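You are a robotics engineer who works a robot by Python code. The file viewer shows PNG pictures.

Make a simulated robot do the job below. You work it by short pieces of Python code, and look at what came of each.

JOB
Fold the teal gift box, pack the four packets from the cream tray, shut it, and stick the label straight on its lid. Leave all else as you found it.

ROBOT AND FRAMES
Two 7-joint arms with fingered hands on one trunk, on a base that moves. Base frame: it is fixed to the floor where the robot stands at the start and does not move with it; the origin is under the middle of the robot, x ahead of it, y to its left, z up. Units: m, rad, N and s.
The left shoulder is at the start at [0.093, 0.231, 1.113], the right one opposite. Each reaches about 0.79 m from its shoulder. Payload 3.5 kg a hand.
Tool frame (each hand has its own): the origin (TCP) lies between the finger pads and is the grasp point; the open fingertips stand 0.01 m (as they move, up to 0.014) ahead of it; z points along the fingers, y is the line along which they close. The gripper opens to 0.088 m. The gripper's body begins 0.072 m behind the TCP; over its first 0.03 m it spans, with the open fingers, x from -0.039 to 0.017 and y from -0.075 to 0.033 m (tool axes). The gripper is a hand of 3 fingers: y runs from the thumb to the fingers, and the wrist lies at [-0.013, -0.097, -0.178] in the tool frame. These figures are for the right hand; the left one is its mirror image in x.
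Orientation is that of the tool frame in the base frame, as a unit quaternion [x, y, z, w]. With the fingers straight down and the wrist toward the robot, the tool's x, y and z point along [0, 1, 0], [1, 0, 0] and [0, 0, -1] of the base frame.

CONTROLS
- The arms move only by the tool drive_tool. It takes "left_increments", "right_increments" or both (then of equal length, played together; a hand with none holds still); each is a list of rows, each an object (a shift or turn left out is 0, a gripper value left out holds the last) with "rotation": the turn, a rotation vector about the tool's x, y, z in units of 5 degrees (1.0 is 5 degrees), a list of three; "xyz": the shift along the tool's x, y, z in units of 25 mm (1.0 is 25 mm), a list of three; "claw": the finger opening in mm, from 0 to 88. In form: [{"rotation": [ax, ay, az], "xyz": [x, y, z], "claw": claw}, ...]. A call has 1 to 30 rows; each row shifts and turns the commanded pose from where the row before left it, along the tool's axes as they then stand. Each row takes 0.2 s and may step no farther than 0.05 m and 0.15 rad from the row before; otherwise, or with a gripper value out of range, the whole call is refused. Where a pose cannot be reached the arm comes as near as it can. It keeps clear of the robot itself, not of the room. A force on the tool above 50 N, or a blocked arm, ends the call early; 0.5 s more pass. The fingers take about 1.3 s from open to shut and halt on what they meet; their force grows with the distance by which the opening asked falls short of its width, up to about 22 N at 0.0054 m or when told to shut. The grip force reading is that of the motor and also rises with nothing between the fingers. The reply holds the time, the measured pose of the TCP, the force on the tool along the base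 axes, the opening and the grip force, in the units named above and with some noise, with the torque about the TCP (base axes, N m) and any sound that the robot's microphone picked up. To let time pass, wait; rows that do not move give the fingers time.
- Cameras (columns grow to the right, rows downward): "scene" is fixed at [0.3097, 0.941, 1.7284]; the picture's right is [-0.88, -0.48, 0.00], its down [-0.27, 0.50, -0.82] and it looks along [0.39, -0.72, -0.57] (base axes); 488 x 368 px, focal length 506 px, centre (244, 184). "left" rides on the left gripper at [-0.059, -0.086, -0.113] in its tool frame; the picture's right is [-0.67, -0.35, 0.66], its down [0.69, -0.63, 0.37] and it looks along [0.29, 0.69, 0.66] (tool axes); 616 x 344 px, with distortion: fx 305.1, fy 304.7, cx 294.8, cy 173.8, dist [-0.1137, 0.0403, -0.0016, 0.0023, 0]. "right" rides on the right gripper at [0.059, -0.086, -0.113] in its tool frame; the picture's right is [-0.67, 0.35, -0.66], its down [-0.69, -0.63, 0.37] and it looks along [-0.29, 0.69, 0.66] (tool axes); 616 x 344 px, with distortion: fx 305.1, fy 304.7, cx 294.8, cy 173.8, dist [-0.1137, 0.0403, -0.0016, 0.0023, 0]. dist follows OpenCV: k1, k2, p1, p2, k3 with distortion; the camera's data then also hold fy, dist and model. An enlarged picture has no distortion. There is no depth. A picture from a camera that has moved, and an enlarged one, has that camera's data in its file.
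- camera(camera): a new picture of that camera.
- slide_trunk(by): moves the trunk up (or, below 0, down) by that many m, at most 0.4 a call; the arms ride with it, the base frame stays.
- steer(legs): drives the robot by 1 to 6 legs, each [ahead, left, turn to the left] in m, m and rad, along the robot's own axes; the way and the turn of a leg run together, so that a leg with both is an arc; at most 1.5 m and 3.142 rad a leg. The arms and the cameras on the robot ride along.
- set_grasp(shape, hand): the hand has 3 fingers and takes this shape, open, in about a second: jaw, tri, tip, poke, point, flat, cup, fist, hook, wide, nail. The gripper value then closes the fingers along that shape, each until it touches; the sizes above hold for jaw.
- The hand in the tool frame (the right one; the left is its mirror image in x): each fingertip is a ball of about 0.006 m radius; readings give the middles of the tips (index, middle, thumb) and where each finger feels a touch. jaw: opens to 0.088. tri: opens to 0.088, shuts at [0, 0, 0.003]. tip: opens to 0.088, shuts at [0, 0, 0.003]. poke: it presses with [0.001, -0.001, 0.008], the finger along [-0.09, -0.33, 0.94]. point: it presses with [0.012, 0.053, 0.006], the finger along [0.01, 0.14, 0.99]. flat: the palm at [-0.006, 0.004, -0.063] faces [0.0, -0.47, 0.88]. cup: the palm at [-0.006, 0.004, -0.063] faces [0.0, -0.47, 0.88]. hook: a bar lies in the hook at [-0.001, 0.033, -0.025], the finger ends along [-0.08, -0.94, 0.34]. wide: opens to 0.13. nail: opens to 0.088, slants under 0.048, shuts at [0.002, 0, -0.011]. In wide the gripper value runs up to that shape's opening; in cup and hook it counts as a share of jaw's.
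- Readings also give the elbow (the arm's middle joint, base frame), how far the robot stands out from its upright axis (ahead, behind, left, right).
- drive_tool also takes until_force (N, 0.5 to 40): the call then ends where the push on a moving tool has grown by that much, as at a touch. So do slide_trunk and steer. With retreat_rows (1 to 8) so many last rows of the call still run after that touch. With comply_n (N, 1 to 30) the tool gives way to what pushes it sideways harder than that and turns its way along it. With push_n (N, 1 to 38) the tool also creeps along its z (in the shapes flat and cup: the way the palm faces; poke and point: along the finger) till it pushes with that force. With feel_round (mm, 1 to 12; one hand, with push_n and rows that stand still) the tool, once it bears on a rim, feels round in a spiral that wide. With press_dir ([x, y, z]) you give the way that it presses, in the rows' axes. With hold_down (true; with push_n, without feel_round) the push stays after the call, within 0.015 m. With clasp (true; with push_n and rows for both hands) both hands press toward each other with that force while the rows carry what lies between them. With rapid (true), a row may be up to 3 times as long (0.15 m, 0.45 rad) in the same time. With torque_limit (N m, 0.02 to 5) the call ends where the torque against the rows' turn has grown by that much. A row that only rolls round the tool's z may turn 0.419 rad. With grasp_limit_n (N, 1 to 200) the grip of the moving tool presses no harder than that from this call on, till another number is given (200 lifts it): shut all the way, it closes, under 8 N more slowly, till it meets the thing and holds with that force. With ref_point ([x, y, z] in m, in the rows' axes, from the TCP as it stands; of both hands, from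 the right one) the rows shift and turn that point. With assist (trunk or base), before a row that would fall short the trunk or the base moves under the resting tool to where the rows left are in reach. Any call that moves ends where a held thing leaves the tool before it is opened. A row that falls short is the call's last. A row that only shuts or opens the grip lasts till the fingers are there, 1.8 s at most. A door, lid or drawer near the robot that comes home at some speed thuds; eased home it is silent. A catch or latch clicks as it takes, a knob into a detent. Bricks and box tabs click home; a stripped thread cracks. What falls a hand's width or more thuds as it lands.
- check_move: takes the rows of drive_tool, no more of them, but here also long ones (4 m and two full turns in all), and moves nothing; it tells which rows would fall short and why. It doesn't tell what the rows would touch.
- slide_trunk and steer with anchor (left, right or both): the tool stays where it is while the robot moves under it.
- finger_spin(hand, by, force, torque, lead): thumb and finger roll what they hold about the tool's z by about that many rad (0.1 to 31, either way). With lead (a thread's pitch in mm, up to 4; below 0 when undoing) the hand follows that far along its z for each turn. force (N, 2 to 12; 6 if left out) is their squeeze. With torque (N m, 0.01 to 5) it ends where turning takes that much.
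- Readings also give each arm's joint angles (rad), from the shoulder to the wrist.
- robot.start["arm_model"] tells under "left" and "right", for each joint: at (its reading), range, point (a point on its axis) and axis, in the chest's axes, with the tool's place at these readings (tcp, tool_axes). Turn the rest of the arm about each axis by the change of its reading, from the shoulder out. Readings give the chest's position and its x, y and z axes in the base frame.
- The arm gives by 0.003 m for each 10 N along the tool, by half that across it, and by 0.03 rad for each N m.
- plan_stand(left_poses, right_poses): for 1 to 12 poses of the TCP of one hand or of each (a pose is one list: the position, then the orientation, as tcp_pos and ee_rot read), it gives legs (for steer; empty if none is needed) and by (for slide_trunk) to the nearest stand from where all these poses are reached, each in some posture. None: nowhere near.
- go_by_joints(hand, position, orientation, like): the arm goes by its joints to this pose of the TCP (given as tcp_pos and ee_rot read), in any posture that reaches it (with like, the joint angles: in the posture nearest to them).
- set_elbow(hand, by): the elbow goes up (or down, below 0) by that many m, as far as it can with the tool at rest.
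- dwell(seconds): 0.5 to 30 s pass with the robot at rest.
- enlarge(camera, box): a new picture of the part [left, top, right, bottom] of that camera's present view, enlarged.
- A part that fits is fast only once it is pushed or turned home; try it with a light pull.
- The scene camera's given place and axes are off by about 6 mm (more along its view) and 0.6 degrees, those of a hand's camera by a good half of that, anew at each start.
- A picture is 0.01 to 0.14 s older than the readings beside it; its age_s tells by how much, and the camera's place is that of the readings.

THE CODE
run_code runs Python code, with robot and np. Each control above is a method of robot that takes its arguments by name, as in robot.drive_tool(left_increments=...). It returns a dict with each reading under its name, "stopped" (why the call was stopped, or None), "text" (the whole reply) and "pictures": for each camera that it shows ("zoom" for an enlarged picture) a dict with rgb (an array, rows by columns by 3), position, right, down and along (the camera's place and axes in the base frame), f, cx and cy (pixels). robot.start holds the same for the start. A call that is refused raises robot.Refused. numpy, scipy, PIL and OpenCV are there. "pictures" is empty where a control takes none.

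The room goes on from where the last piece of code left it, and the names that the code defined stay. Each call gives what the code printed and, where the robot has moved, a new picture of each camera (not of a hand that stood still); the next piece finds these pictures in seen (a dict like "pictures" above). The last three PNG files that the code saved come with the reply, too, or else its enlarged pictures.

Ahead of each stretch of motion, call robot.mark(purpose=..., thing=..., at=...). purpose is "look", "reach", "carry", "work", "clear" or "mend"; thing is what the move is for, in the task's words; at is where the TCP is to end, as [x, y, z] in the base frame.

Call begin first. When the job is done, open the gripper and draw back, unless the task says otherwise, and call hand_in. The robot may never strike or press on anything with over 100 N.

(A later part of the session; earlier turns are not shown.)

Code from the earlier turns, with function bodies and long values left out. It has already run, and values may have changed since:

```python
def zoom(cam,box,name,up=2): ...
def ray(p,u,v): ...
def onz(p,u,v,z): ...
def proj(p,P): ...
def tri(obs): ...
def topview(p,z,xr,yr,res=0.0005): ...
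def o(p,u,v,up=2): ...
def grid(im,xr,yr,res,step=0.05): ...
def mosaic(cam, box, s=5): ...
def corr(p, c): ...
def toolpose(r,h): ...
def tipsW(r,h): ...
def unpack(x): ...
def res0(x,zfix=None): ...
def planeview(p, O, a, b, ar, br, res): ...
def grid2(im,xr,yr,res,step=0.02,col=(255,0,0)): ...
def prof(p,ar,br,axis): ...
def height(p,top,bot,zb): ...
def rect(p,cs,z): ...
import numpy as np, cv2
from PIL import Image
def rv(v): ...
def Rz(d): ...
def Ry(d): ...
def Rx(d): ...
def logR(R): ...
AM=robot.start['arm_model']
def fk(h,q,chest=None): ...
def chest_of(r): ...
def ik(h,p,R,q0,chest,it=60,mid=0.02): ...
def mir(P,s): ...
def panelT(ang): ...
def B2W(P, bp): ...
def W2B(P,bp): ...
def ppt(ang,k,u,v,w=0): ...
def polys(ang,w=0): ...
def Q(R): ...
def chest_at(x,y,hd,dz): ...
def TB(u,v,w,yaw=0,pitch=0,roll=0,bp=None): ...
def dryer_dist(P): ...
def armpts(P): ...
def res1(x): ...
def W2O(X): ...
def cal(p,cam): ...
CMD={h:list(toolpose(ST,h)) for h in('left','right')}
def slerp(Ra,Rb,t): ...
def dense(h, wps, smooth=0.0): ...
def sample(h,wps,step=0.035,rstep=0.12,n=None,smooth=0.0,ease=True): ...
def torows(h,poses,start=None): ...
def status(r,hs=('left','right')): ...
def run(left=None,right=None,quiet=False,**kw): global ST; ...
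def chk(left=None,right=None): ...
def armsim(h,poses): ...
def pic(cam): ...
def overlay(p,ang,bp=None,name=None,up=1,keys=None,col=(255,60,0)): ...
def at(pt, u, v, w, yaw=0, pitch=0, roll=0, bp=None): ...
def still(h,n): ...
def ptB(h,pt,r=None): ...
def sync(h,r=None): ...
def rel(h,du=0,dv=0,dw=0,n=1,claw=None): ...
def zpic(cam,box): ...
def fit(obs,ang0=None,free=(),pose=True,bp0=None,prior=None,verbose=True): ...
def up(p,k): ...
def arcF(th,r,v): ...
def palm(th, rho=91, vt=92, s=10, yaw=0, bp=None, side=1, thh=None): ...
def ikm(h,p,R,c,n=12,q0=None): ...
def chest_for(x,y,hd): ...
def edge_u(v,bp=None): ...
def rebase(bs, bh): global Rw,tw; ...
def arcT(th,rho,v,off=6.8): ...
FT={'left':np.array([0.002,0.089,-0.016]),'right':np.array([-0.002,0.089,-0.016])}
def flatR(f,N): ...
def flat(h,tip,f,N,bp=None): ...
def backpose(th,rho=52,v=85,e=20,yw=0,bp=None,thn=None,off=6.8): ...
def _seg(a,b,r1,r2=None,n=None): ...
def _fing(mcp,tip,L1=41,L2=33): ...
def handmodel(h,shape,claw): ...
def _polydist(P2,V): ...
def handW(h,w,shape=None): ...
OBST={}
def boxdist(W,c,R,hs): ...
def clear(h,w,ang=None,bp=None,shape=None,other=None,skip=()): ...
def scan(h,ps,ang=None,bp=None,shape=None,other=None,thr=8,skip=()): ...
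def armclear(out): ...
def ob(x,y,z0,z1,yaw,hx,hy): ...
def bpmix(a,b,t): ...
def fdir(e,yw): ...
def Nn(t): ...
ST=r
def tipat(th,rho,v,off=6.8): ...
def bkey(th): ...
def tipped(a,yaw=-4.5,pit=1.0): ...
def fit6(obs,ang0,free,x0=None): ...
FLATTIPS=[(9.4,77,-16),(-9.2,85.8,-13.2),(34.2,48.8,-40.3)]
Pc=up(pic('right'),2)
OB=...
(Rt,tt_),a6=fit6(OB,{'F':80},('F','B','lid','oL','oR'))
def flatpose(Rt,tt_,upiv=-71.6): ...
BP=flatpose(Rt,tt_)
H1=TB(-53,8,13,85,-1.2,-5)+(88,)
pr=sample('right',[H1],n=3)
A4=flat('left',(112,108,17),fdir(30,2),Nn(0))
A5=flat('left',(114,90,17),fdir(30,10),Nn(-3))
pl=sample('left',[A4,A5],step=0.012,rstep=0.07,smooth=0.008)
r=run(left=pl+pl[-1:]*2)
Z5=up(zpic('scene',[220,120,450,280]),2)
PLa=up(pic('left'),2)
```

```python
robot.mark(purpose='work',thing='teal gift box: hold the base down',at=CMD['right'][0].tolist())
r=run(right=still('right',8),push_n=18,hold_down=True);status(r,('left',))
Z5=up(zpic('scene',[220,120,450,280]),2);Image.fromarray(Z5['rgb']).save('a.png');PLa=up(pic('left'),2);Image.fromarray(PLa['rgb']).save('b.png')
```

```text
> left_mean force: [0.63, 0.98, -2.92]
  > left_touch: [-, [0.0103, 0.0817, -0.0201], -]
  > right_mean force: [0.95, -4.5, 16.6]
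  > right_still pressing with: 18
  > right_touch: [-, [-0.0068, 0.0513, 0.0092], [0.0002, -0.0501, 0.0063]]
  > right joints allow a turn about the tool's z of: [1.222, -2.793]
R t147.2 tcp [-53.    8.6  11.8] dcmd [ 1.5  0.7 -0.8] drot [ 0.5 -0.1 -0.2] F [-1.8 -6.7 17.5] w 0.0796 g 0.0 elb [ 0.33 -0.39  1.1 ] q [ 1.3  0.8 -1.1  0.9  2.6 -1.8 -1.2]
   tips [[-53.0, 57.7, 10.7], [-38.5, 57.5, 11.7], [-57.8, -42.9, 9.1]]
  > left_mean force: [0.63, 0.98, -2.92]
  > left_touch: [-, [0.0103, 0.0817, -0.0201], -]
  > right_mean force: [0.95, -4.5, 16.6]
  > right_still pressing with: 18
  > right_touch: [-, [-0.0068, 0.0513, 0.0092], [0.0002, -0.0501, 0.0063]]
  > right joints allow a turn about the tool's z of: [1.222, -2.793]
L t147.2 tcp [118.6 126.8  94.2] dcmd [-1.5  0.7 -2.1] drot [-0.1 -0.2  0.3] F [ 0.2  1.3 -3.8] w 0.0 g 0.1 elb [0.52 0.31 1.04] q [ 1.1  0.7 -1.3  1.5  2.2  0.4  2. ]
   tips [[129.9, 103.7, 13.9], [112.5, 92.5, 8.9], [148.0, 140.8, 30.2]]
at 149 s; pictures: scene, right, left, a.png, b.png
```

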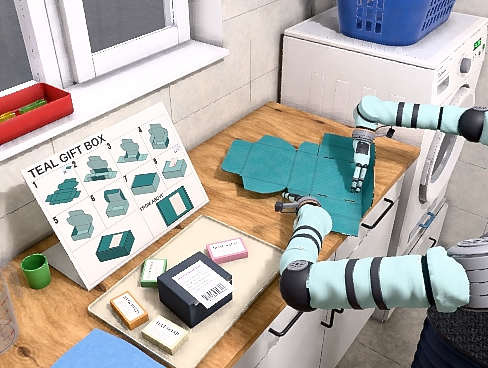

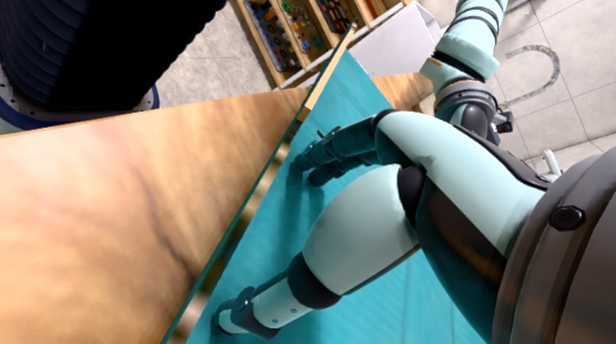

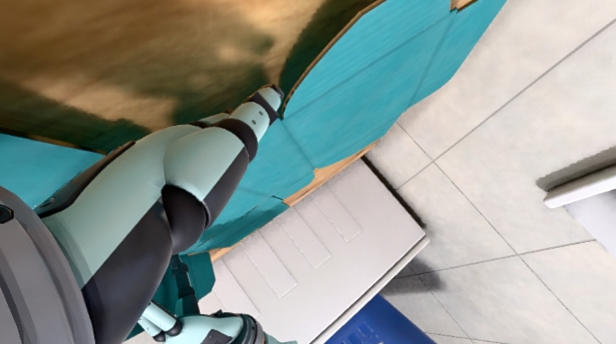

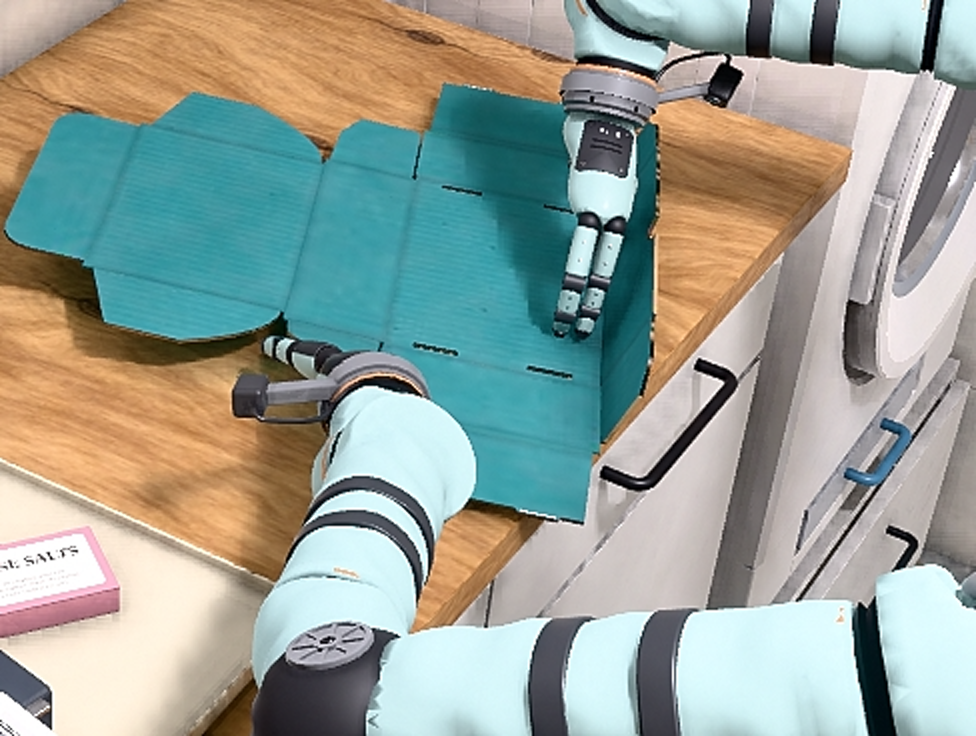

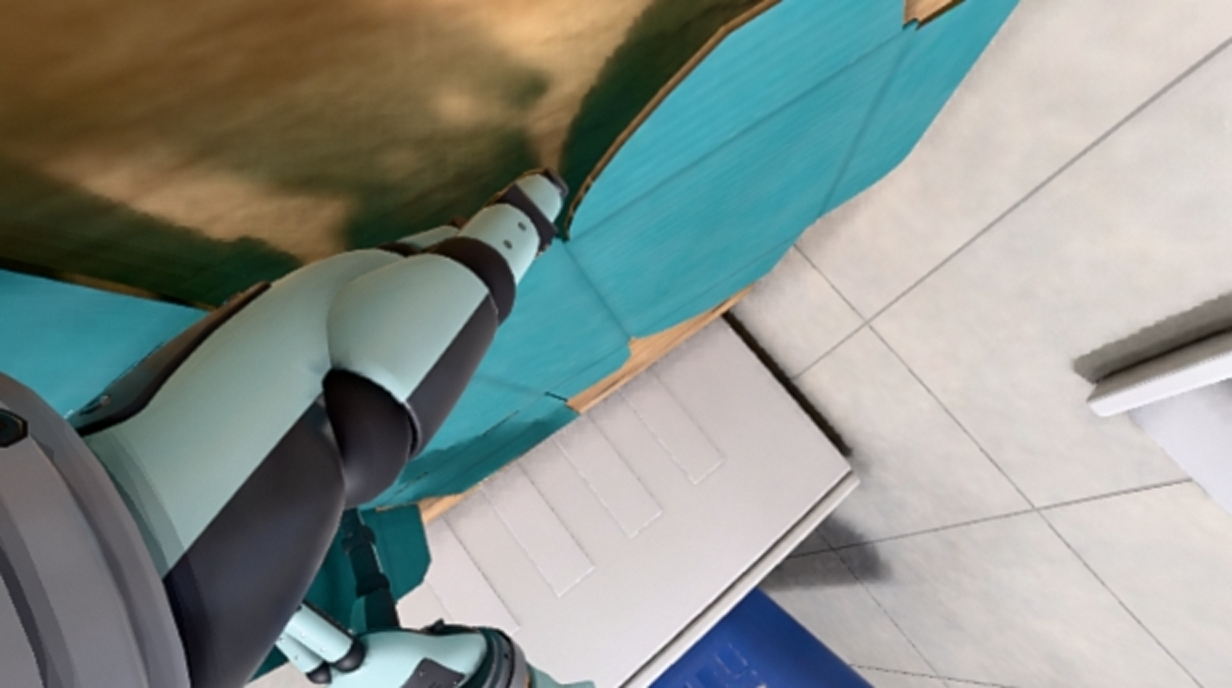

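```python
import inspect
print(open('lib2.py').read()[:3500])
obs=[(Z5,'iL',(-66,250,0),584,521),(Z5,'iR',(66,-250,0),443,84),(Z5,'base',(38,102.3,0),436,349),(Z5,'base',(-38,102.3,0),550,372),(Z5,'base',(38,-102.3,0),462,190),(Z5,'lid',(253,-157,0),195,92),(Z5,'lid',(253,157,0),104,320),(Z5,'B',(122,-173,0),360,121),(PLa,'B',(140,98,0),568,240)]
(Rt,tt_),a6=fit6(obs,{'F':80,'B':10},['B','lid']);print(a6);print(flatpose(Rt,tt_))
b,a=fit(obs,{'F':80,'B':10},['B','lid'])
Image.fromarray(Z5['rgb']).save('a.png')
```

```text
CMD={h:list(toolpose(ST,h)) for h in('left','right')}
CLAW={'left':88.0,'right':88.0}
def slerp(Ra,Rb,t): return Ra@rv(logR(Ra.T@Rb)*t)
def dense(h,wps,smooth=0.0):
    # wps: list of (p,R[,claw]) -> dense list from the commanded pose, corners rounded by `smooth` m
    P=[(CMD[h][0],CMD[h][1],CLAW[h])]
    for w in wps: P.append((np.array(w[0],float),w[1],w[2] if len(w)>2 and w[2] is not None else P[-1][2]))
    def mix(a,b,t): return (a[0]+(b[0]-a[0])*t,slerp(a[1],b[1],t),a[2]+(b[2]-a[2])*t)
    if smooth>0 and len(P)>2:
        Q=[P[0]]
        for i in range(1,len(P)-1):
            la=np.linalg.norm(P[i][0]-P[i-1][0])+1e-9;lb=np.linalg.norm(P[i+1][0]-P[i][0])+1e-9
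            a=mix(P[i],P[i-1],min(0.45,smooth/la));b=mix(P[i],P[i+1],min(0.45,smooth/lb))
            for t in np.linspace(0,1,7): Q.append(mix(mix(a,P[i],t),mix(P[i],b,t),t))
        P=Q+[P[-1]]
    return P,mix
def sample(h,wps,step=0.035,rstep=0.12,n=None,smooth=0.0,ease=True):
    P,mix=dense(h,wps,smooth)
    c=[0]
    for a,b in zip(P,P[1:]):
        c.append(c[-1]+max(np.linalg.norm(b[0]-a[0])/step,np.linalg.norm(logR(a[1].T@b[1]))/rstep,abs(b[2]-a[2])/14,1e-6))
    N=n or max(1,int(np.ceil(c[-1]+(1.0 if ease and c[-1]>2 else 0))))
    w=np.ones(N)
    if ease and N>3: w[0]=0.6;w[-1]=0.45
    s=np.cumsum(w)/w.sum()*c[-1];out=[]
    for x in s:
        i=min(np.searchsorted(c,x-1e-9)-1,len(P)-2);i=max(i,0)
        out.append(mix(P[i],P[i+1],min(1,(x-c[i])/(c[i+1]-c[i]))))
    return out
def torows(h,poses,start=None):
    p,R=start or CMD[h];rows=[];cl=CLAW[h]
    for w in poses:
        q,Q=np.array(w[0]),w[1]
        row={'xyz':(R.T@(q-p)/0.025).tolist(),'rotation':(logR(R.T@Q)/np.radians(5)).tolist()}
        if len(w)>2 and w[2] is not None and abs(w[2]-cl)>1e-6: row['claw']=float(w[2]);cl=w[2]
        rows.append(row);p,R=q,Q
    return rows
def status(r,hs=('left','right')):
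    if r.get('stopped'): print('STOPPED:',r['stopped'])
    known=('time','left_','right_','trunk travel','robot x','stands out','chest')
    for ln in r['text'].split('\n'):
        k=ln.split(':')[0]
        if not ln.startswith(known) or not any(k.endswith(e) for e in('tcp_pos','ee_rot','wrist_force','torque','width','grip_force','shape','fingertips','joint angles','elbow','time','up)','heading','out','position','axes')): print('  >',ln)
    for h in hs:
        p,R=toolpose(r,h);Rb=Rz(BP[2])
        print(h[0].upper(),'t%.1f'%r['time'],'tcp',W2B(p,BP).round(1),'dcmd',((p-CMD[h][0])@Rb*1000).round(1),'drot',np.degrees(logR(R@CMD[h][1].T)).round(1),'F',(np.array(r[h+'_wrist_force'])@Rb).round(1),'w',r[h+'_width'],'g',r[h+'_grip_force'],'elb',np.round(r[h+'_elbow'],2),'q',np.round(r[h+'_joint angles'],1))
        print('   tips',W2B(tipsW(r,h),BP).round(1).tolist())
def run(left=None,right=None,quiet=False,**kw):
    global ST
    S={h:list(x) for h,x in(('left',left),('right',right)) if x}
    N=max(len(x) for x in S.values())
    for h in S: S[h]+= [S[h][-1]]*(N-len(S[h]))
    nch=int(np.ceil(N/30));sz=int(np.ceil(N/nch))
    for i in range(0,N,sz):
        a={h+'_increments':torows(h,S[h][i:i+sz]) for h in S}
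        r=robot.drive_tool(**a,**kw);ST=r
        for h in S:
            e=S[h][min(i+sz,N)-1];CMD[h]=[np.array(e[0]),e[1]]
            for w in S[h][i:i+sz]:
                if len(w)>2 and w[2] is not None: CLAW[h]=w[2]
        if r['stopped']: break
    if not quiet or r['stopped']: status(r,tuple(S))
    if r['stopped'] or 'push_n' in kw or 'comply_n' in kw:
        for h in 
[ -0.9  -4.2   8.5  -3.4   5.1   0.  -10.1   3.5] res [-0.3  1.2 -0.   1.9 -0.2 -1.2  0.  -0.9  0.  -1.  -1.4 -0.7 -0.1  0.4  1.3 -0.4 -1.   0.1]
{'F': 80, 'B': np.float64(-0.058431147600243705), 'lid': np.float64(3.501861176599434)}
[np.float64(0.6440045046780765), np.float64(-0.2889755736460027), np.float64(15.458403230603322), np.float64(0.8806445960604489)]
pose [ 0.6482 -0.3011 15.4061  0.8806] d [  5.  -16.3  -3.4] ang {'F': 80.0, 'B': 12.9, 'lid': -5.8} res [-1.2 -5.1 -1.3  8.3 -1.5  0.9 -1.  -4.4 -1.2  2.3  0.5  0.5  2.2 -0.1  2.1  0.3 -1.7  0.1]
at 149 s; pictures: a.png
```

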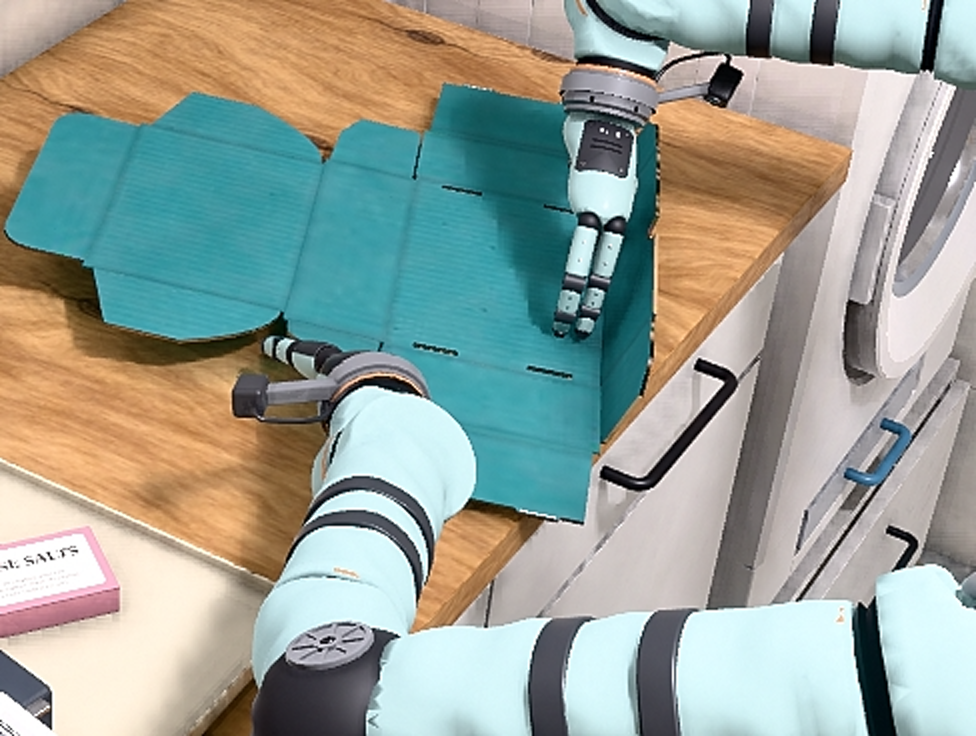

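```python
PRa=pic('right');PLb=pic('left')
r=robot.dwell(seconds=0.5) if False else ST
status(ST)
A=up(PRa,2)['rgb'];B=up(PLb,2)['rgb']
Image.fromarray(A).save('a.png');Image.fromarray(B).save('b.png')
```

```text
> left_mean force: [0.63, 0.98, -2.92]
  > left_touch: [-, [0.0103, 0.0817, -0.0201], -]
  > right_mean force: [0.95, -4.5, 16.6]
  > right_still pressing with: 18
  > right_touch: [-, [-0.0068, 0.0513, 0.0092], [0.0002, -0.0501, 0.0063]]
  > right joints allow a turn about the tool's z of: [1.222, -2.793]
L t147.2 tcp [118.6 126.8  94.2] dcmd [-1.5  0.7 -2.1] drot [-0.1 -0.2  0.3] F [ 0.2  1.3 -3.8] w 0.0 g 0.1 elb [0.52 0.31 1.04] q [ 1.1  0.7 -1.3  1.5  2.2  0.4  2. ]
   tips [[129.9, 103.7, 13.9], [112.5, 92.5, 8.9], [148.0, 140.8, 30.2]]
R t147.2 tcp [-53.    8.6  11.8] dcmd [0. 0. 0.] drot [0. 0. 0.] F [-1.8 -6.7 17.5] w 0.0796 g 0.0 elb [ 0.33 -0.39  1.1 ] q [ 1.3  0.8 -1.1  0.9  2.6 -1.8 -1.2]
   tips [[-53.0, 57.7, 10.7], [-38.5, 57.5, 11.7], [-57.8, -42.9, 9.1]]
at 152 s; pictures: a.png, b.png
```

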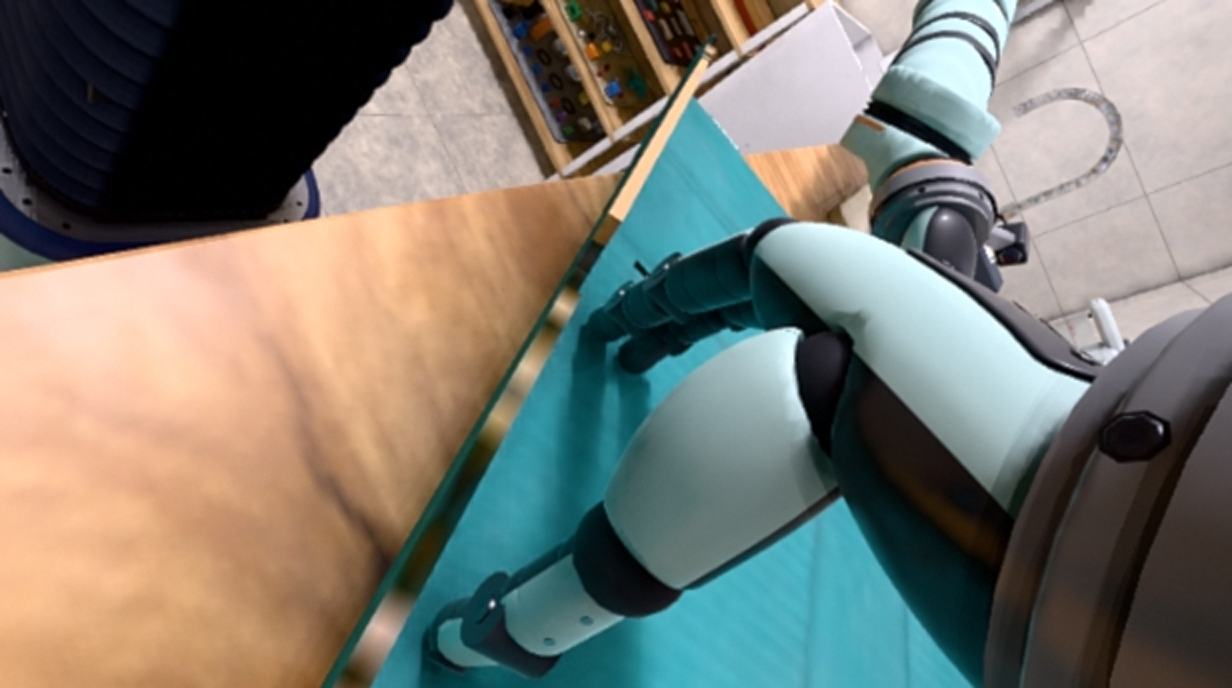

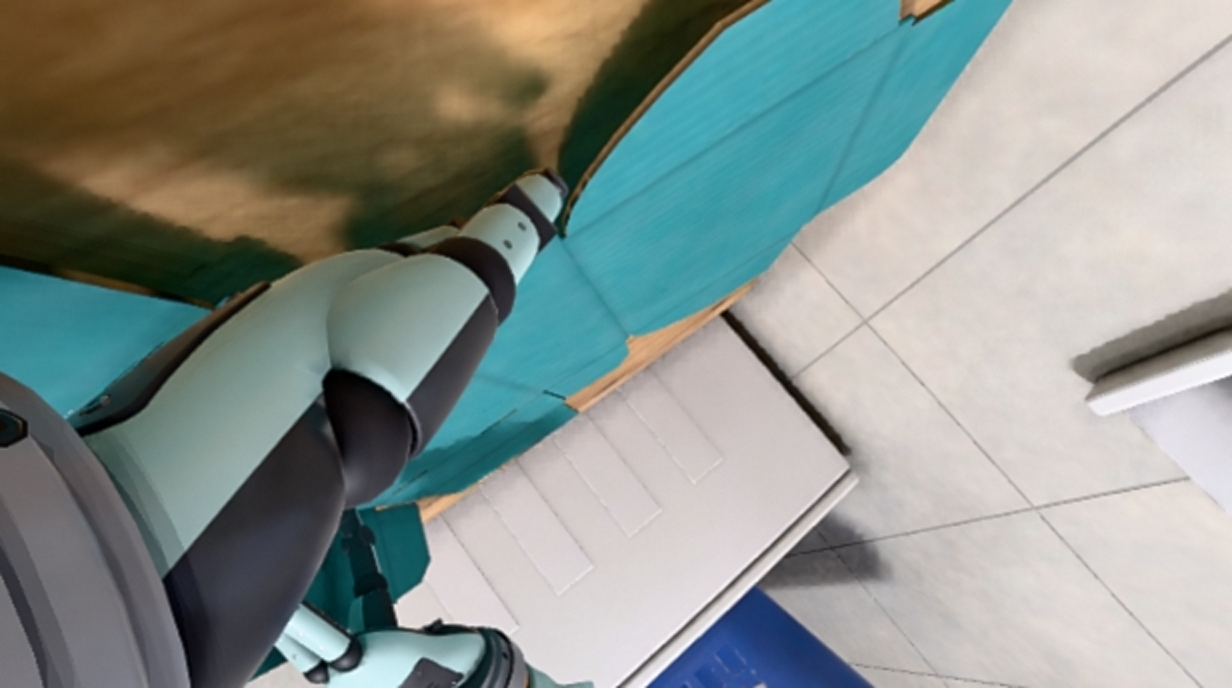

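```python
BPold=list(BP);BPn_=flatpose(Rt,tt_)
p,R=toolpose(ST,'left');print({k:ST[k] for k in ST if k.startswith('left_') })
tp=p+R@np.array([0.0103,0.0817,-0.0201]);print('touch old frame',W2B(tp,BP))
def inb(X): return (W2B(X,BPold)-tt_)@Rt
print('touch in tilted blank',inb(tp),'tips',inb(tipsW(ST,'left')).round(1))
print('R tips',inb(tipsW(ST,'right')).round(1))
for k,(W,r) in handW('left',(p,R,None),'flat').items():
    if k in('index','middle','thumb'): print(k,inb(W)[::3].round(0).tolist())
Z=zoom('scene',[270,180,350,240],'c.png')
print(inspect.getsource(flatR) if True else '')
```

```text
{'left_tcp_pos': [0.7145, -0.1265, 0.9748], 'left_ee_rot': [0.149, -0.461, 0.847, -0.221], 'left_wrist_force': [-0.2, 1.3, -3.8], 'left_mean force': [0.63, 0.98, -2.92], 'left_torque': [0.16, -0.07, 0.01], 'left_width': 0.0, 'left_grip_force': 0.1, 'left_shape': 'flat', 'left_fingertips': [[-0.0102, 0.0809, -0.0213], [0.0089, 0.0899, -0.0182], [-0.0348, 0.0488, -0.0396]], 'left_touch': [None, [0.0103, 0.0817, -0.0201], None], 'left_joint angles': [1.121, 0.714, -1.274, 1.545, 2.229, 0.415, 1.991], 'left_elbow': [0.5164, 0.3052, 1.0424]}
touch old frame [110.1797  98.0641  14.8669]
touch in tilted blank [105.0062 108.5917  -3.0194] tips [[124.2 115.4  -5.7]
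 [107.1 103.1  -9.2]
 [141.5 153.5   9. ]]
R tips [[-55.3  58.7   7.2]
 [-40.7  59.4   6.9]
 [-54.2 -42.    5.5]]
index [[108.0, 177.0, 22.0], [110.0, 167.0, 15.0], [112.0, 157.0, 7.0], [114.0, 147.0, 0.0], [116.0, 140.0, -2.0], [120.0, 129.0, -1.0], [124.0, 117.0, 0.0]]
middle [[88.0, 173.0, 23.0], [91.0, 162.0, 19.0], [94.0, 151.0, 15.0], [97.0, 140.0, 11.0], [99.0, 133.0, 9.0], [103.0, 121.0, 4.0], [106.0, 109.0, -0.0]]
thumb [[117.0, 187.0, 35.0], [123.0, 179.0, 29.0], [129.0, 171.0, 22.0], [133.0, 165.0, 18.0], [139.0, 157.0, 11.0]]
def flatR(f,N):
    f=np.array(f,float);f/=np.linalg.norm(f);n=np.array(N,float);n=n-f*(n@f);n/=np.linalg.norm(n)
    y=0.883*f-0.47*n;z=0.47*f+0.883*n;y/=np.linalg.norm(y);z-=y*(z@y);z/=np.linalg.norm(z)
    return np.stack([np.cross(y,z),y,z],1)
at 154 s; pictures: c.png
```

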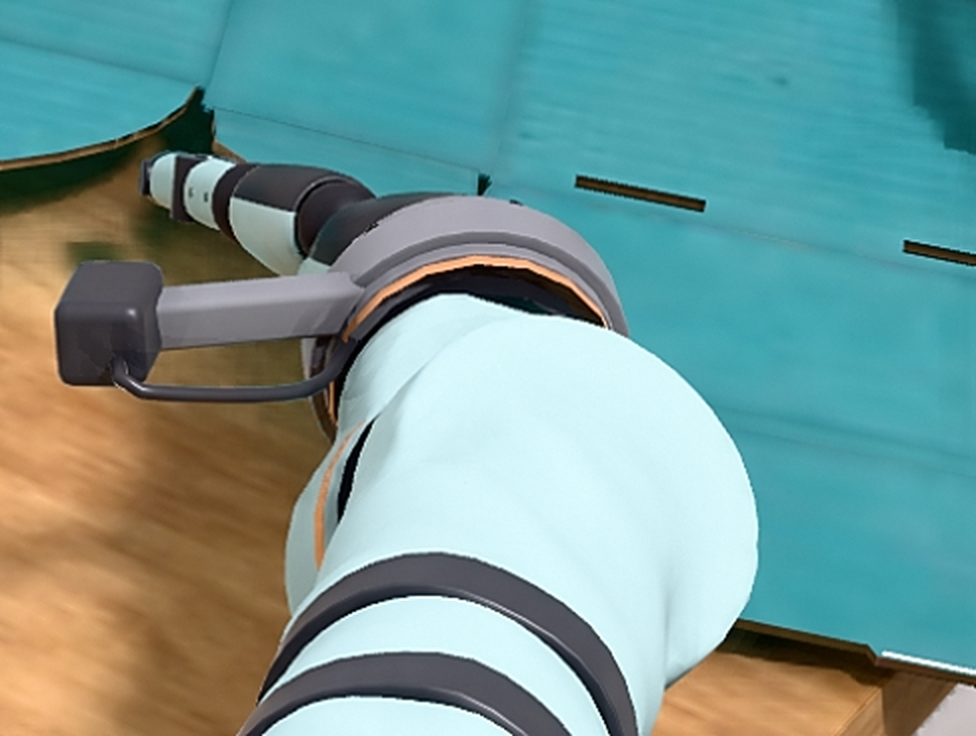

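```python
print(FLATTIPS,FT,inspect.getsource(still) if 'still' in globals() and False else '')
BP=list(BPn_)
sync('right')
robot.mark(purpose='work',thing='teal gift box base (hold it down)',at=[float(x) for x in CMD['right'][0]])
r=run(right=still('right',6),push_n=28,hold_down=True,grasp_limit_n=200)
status(r,('left',))
Z6=up(zpic('scene',[220,120,450,280]),2);Image.fromarray(Z6['rgb']).save('a.png')
```

```text
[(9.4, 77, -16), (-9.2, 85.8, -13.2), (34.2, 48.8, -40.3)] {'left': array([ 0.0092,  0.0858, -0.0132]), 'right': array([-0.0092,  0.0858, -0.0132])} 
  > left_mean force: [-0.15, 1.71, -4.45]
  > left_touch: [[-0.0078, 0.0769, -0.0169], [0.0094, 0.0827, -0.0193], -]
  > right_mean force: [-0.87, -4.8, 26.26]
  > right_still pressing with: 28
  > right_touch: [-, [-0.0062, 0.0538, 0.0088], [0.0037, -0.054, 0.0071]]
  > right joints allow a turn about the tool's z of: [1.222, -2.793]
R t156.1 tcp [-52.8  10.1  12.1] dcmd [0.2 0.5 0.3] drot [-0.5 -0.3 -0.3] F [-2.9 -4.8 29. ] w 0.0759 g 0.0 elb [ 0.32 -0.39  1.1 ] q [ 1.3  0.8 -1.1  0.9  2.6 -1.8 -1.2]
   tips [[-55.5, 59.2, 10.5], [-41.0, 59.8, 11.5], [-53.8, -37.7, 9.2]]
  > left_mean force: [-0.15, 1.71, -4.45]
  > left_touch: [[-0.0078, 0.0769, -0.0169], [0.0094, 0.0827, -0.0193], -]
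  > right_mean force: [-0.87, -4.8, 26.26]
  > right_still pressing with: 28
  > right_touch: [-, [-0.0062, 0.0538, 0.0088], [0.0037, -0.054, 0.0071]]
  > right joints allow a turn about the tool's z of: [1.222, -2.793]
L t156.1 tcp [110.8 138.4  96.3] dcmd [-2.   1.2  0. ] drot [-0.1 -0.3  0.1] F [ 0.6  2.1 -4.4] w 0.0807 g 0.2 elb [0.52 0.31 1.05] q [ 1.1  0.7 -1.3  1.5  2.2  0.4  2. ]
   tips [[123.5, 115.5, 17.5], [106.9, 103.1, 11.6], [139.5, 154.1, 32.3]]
at 157 s; pictures: scene, a.png
```

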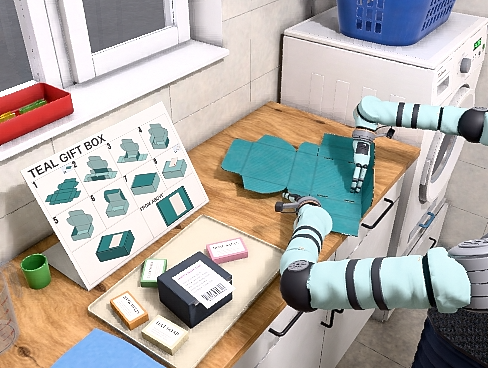

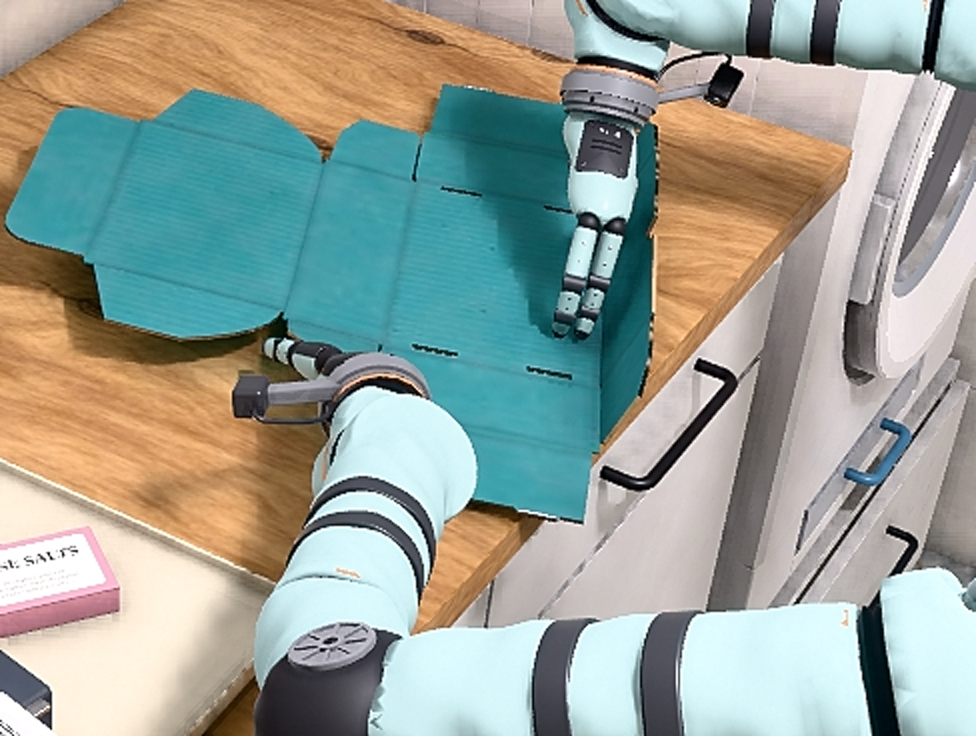

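```python
print(ST['right_fingertips'],ST['left_torque'],ST['left_mean force'],ST['left_fingertips'])
p0,R0m=toolpose(ST,'right')
TT=np.array([0,-0.047,0.002])
th0=W2B(p0+R0m@TT,BP);print('thumb pivot',th0)
Rb=Rz(BP[2]).T@R0m;print(Rb.round(2))
def rp(yaw,pitch,roll,dz,du=0):
    R=TB(0,0,0,yaw,pitch,roll)[1];return (B2W(th0+[du,0,dz],BP)-R@TT,R)
for yaw,pitch,roll in[(58,0,-5),(58,6,-5),(58,-6,-5),(62,0,-5),(58,0,0),(58,0,-10)]:
    w=rp(yaw,pitch,roll,-2)
    H=handW('right',w+(88,),'jaw');print(yaw,pitch,roll,[W2B(H[k][0][-1],BP).round(0).tolist() for k in('index','middle','thumb')])
    if pitch==0:
        for lid in(-20,-28): scan('right',[w+(88,)],{'F':80,'B':138,'lid':lid},shape='jaw',thr=8,skip=('base','counter','table'))
        armsim('right',sample('right',[w]))
print(OBST.keys(),np.array(AM['right']['range']).round(2).tolist())
```

```text
[[0.0046, 0.0489, 0.0025], [-0.0099, 0.05, 0.003], [-0.0005, -0.0479, 0.0016]] [0.24, 0.04, 0.01] [-0.15, 1.71, -4.45] [[-0.01, 0.0799, -0.0201], [0.009, 0.0897, -0.0173], [-0.0348, 0.0488, -0.0396]]
thumb pivot [-54.1887 -36.7859   8.7413]
[[-0.99  0.03  0.1 ]
 [ 0.04  1.    0.02]
 [-0.1   0.03 -0.99]]
58 0 -5 [[-7.0, 48.0, 6.0], [5.0, 41.0, 7.0], [-56.0, -40.0, 7.0]]
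right near: wrist-tuck -22@0, flange-lid -10@0, wrist-lid -10@0, wrist-wR 4@0, palm-lid 4@0, middle-lid 6@0, middle-B 7@0
right near: wrist-tuck 2@0, flange-lid 6@0, middle-lid 7@0, middle-B 7@0
right max err 0.000 end q [ 1.2  0.8 -0.9  1.1  2.3 -1.4 -0.9] elbow [ 0.3  -0.41  1.09] dryer 0.232
58 6 -5 [[-7.0, 48.0, -4.0], [5.0, 40.0, -4.0], [-56.0, -40.0, 7.0]]
58 -6 -5 [[-7.0, 48.0, 16.0], [5.0, 40.0, 17.0], [-56.0, -40.0, 6.0]]
62 0 -5 [[-13.0, 51.0, 6.0], [-1.0, 45.0, 7.0], [-56.0, -40.0, 7.0]]
right near: wrist-tuck -24@0, wrist-lid -12@0, flange-lid -10@0, wrist-wR 1@0, palm-lid 8@0
right near: wrist-tuck -0@0, flange-lid 5@0, wrist-lid 6@0
right max err 0.000 end q [ 1.2  0.8 -1.   1.1  2.3 -1.5 -0.9] elbow [ 0.3  -0.41  1.09] dryer 0.232
58 0 0 [[-7.0, 48.0, 6.0], [5.0, 41.0, 6.0], [-56.0, -40.0, 7.0]]
right near: wrist-tuck -33@0, wrist-lid -22@0, flange-lid -13@0, wrist-wR -10@0, palm-lid -0@0, middle-lid 2@0, middle-B 5@0
right near: wrist-tuck -10@0, wrist-lid -4@0, flange-lid -3@0, wrist-wR 2@0, middle-B 5@0, middle-lid 5@0, palm-lid 6@0
right max err 0.000 end q [ 1.2  0.8 -1.   1.   2.4 -1.5 -0.8] elbow [ 0.31 -0.39  1.09] dryer 0.234
58 0 -10 [[-7.0, 48.0, 5.0], [5.0, 41.0, 7.0], [-56.0, -40.0, 7.0]]
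right near: wrist-tuck -9@0, flange-lid -1@0, wrist-lid 2@0
right near: none
right max err 0.000 end q [ 1.1  0.9 -0.9  1.2  2.2 -1.3 -0.9] elbow [ 0.28 -0.42  1.08] dryer 0.230
dict_keys(['counter', 'tray', 'disp', 'label', 'pink', 'oat', 'orange', 'green', 'dryer', 'card']) [[-1.15, 2.97], [-0.4, 2.57], [-2.57, 2.57], [0.03, 2.51], [-2.86, 2.86], [-2.86, 2.86], [-3.0, 3.0]]
at 157 s; pictures: none, as the robot has not moved
```

```python
for roll in(-14,-18):
    scan('right',[rp(58,0,roll,-2)+(88,)],{'F':80,'B':138,'lid':-15},shape='jaw',thr=10,skip=('base','counter'))
wps=[(p0+[0,0,0.005],R0m),rp(84,-6,-7,5),rp(62,-7,-13,5),rp(58,-1,-14,2),rp(58,1,-14,-1)]
ps=sample('right',wps,step=0.008,rstep=0.09,smooth=0.002)
scan('right',ps,{'F':85},shape='jaw',thr=8,skip=('base','counter'));armsim('right',ps);chk(right=ps)
robot.mark(purpose='mend',thing='teal gift box base (hold it down nearer the back crease)',at=[float(x) for x in wps[-1][0]])
r=run(right=ps)
sync('right')
r=run(right=still('right',5),push_n=25,hold_down=True)
status(r,('left',))
Z6=up(zpic('scene',[220,120,450,280]),2);Image.fromarray(Z6['rgb']).save('a.png')
```

```text
right near: wrist-tuck -15@0, flange-lid -5@0, wrist-lid 0@0, flange-tuck 4@0, palm-lid 8@0, thenar-F 9@0, middle-lid 10@0, thumb-F 10@0
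right near: wrist-tuck -5@0, flange-lid 2@0, thenar-F 5@0, flange-tuck 7@0, wrist-lid 9@0, thumb-F 9@0
right near: thenar-F 0@6, thumb-F 6@6, index-F 6@0
right max err 0.000 end q [ 1.1  0.9 -0.9  1.3  2.1 -1.3 -0.9] elbow [ 0.27 -0.42  1.07] dryer 0.218
10 rows; every row is in reach
right fingertips at the last pose, as now bent (base frame): [[0.624, -0.246, 0.872], [0.637, -0.248, 0.874], [0.601, -0.34, 0.877]]
  > left_touch: [[-0.0083, 0.0789, -0.018], [0.0077, 0.0903, -0.0223], -]
  > right_touch: [[0.0078, 0.0547, 0.0063], [-0.0049, 0.0544, 0.0091], [0.002, -0.0534, 0.006]]
  > right joints allow a turn about the tool's z of: [3.491, -3.316]
R t161.6 tcp [-32.3   4.8   9.1] dcmd [-2.6  1.4  0.2] drot [ 1.2 -0.1  1. ] F [-8.5 -2.2 29.5] w 0.0774 g 0.1 elb [ 0.28 -0.43  1.09] q [ 1.1  0.9 -1.   1.3  2.2 -1.2 -0.9]
   tips [[-10.2, 49.4, 6.2], [2.8, 44.3, 8.5], [-55.5, -36.1, 7.9]]
  > left_mean force: [2.69, 0.58, -9.37]
  > left_touch: [-, [0.0108, 0.0854, -0.0182], -]
  > right_mean force: [-6.16, -0.63, 26.72]
  > right_still pressing with: 25
  > right_touch: [[0.0078, 0.0522, 0.0063], [-0.0067, 0.0509, 0.0107], [0.0066, -0.0498, 0.0072]]
  > right joints allow a turn about the tool's z of: [3.491, -3.316]
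R t163.4 tcp [-30.2   7.8  11.7] dcmd [2.1 3.1 2.6] drot [ 0.5 -0.1 -0.3] F [-4.5  0.9 25.2] w 0.075 g 0.1 elb [ 0.28 -0.43  1.09] q [ 1.1  0.9 -1.   1.3  2.2 -1.2 -0.9]
   tips [[-9.6, 50.3, 8.5], [3.4, 43.2, 10.8], [-56.2, -29.4, 9.7]]
  > left_mean force: [2.69, 0.58, -9.37]
  > left_touch: [-, [0.0108, 0.0854, -0.0182], -]
  > right_mean force: [-6.16, -0.63, 26.72]
  > right_still pressing with: 25
  > right_touch: [[0.0078, 0.0522, 0.0063], [-0.0067, 0.0509, 0.0107], [0.0066, -0.0498, 0.0072]]
  > right joints allow a turn about the tool's z of: [3.491, -3.316]
L t163.4 tcp [112.  139.1  93.7] dcmd [-0.8  1.8 -2.6] drot [ 0.3 -0.5  0.3] F [ 1.5  1.4 -9.1] w 0.0001 g 0.1 elb [0.52 0.31 1.04] q [ 1.1  0.7 -1.3  1.5  2.2  0.4  2. ]
   tips [[126.0, 115.6, 13.9], [108.9, 103.8, 8.5], [141.0, 155.1, 29.9]]
at 164 s; pictures: scene, right, a.png
```

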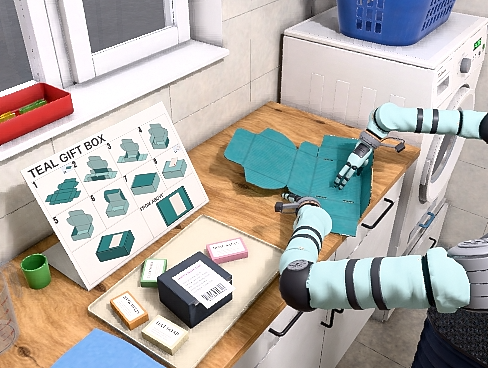

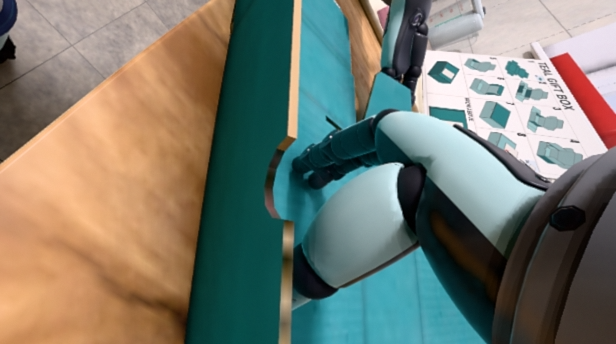

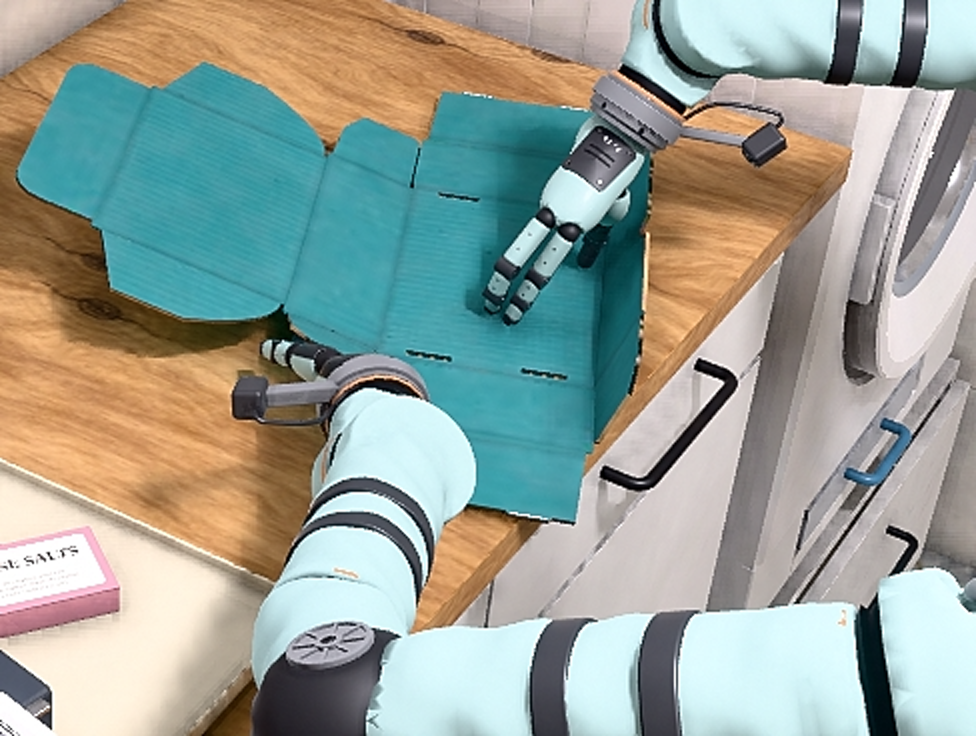

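```python
Z7=up(zpic('scene',[220,120,450,280]),2)
Za=zoom('scene',[218,122,298,182],'c1.png');Zb=zoom('scene',[270,165,350,225],'c2.png');Zc=zoom('scene',[290,125,370,185],'c3.png')
print(ST['left_torque'],ST['left_fingertips'],ST['right_fingertips'])
```

```text
[0.4, -0.11, 0.09] [[-0.0105, 0.0813, -0.0196], [0.0089, 0.0902, -0.0171], [-0.0348, 0.0488, -0.0396]] [[0.0052, 0.047, 0.0025], [-0.0097, 0.0477, 0.0038], [0.0032, -0.0453, 0.0007]]
at 167 s; pictures: c1.png, c2.png, c3.png
```

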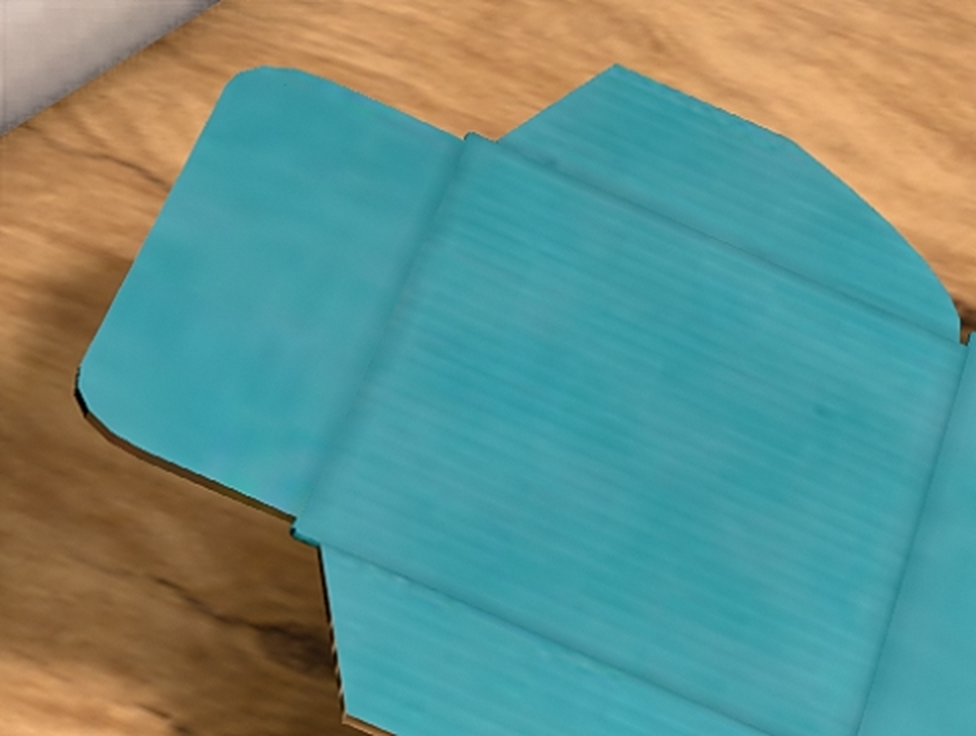

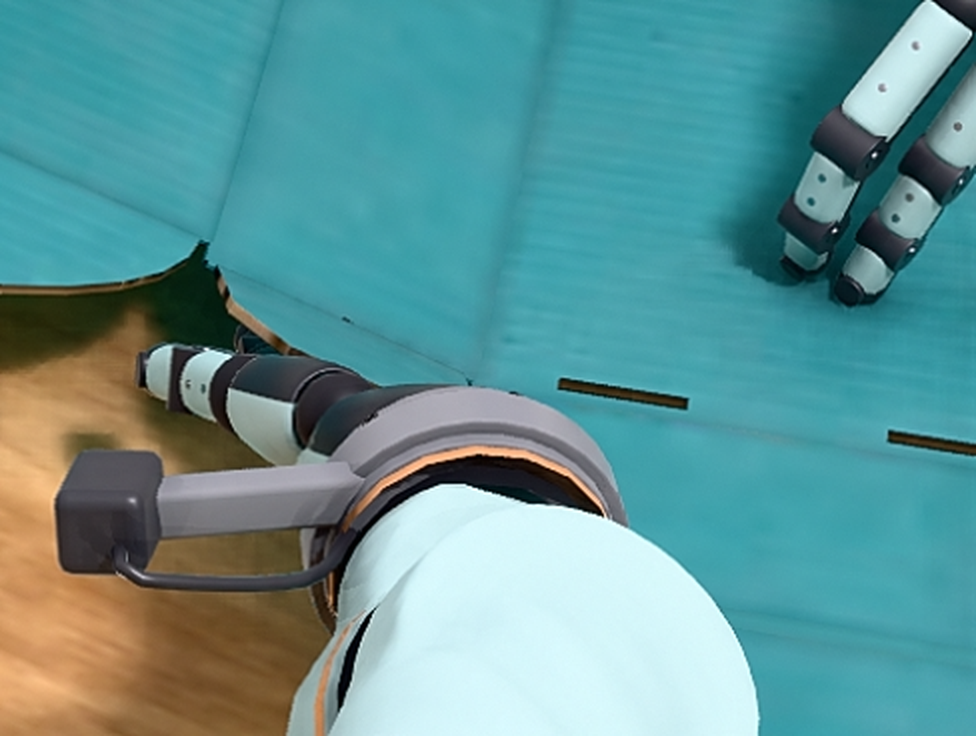

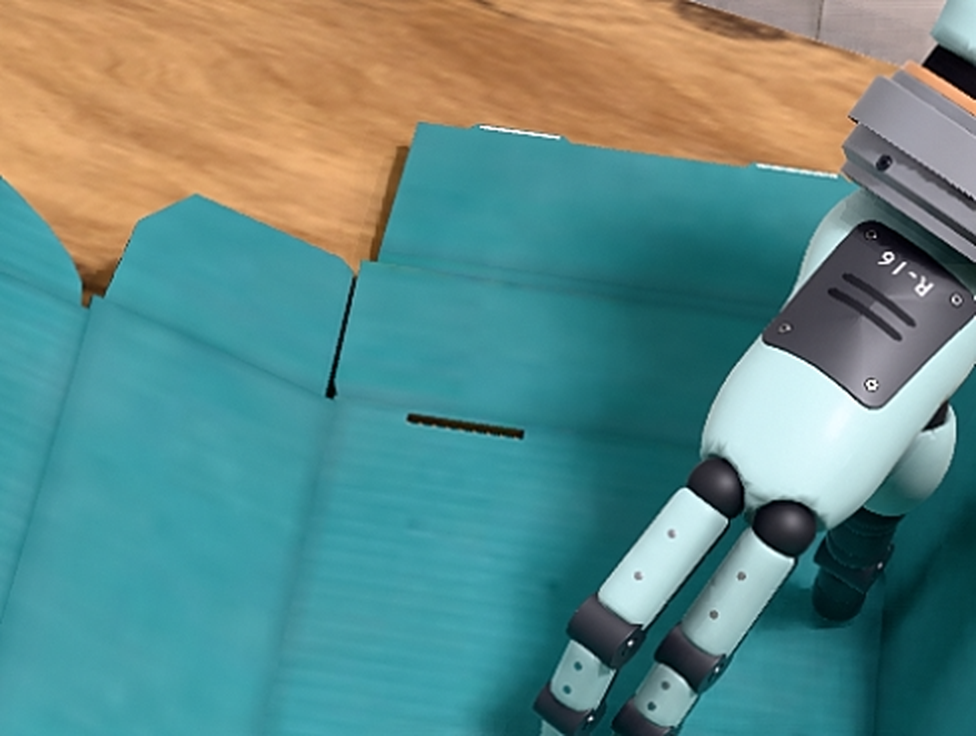

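```python
obs=[(Zb,'base',(38,102.3,0),623,394),(Zc,'base',(38,-102.3,0),465,426),(Z7,'base',(-38,102.3,0),544,374),(Zc,'iR',(66,-250,0),418,123),(Z7,'iL',(-66,250,0),576,521),
(Zc,'B',(122,-173,0),197,195),(Zb,'B',(140.2,97.2,0),205,243),(Zc,'B',(140.2,-97.2,0),87,305),(Za,'lid',(253,-157,0),616,65),(Za,'lid',(253,157,0),345,714),(Za,'lid',(280,97.2,0),293,530),(Za,'lid',(280,-97.2,0),468,133)]
(Rt,tt_),a6=fit6(obs,{'F':80,'B':15},['B','lid']);print(a6);print(flatpose(Rt,tt_))
b,a=fit(obs,{'F':80,'B':10},['B','lid'])
p,R=toolpose(ST,'left');tp=p+R@np.array(ST['left_touch'][1]);print('touch',W2B(tp,b),'tips',W2B(tipsW(ST,'left'),b).round(1))
F=np.array(ST['left_mean force']);tq=np.array(ST['left_torque']);hp=B2W([71.6,0,0],b);ax=Rz(b[2])@[0,1,0]
print('moment about back crease',(tq+np.cross(p-hp,F))@ax, np.cross(tp-hp,F)@ax)
```

```text
[-24.  612.1 405.  -26.7 -97.8 -29.2  76.2  67.1] res [-16.   18.3 -11.  -40.1   8.5  -4.8   1.6   6.5  -0.5  13.7  19.6  22.6  13.4  76.5  29.3  24.9 -38.7 -19.1  -1.  -24.    7.  -39.1 -12.3 -35.5]
{'F': 80, 'B': np.float64(91.19805416097209), 'lid': np.float64(67.09517448178462)}
[np.float64(0.5354350083697779), np.float64(0.3145102827890982), np.float64(17.75478965235676), np.float64(0.8806445960604489)]
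pose [ 0.5624 -0.2262  9.8255  0.8806] d [-81.6  62.8  -5.6] ang {'F': 80.0, 'B': -27.0, 'lid': 64.9} res [-76.3 -34.2 -33.2 -55.2  50.9  58.6 -16.8  17.7  38.1  64.4  33.   29.   13.8  35.6  56.5  15.7 -58.2  43.2  -5.2 -93.3  14.6 -65.4 -16.6  19.2]
touch [165.013   40.7758  12.0495] tips [[183.8  51.6  13.9]
 [167.9  38.2   8.5]
 [194.8  92.4  29.9]]
moment about back crease 0.9795661947481157 0.9084097787721966
at 167 s; pictures: none, as the robot has not moved
```

```python
print(Za['rgb'].shape)
Za,Zb,Zc=[up(z,2) for z in(Za,Zb,Zc)]
obs=[(Zb,'base',(38,102.3,0),623,394),(Zc,'base',(38,-102.3,0),465,426),(Z7,'base',(-38,102.3,0),544,374),(Zc,'iR',(66,-250,0),418,123),(Z7,'iL',(-66,250,0),576,521),
(Zc,'B',(122,-173,0),197,195),(Zb,'B',(140.2,97.2,0),205,243),(Zc,'B',(140.2,-97.2,0),87,305),(Za,'lid',(253,-157,0),616,65),(Za,'lid',(253,157,0),345,714),(Za,'lid',(280,97.2,0),293,530),(Za,'lid',(280,-97.2,0),468,133)]
(Rt,tt_),a6=fit6(obs,{'F':80,'B':15},['B','lid']);print(a6);print(flatpose(Rt,tt_))
b,a=fit(obs,{'F':80,'B':10},['B','lid'])
p,R=toolpose(ST,'left');tp=p+R@np.array(ST['left_touch'][1]);print('touch',W2B(tp,b),'tips',W2B(tipsW(ST,'left'),b).round(1))
F=np.array(ST['left_mean force']);tq=np.array(ST['left_torque']);hp=B2W([71.6,0,0],b);ax=Rz(b[2])@[0,1,0]
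print('moment about back crease',(tq+np.cross(p-hp,F))@ax, np.cross(tp-hp,F)@ax)
```

```text
(368, 488, 3)
[10.7 33.4 23.6  0.5 -1.9  0.7  6.2  0.3] res [ 5.4 -0.3  3.3 -2.  -5.4 -1.1  0.2  2.8 -2.2  0.8 -0.7 -0.1  3.9  0.8  1.3  1.4 -3.3 -1.  -0.4  0.9 -0.6 -0.6 -1.6 -1.5]
{'F': 80, 'B': np.float64(21.207302708234764), 'lid': np.float64(0.3238281301125631)}
[np.float64(0.6454538099395836), np.float64(-0.2539308857381734), np.float64(15.953773510392624), np.float64(0.8806445960604489)]
pose [ 0.6575 -0.2859 16.1587  0.8806] d [13.5  3.   0.7] ang {'F': 80.0, 'B': 18.8, 'lid': 0.8} res [ 4.2 -1.4  0.9 -2.2 -9.4 -0.5 -2.1  2.1 -6.7  0.6 -1.6 -0.1  5.2  0.5  1.2  1.7 -1.5  0.6  4.2  1.8  4.1  1.   1.4  0.4]
touch [ 93.8006 106.1874  12.0495] tips [[113.6 114.9  13.9]
 [ 96.4 103.3   8.5]
 [129.1 154.2  29.9]]
moment about back crease 0.3053191065305374 0.24109747682167815
at 167 s; pictures: none, as the robot has not moved
```

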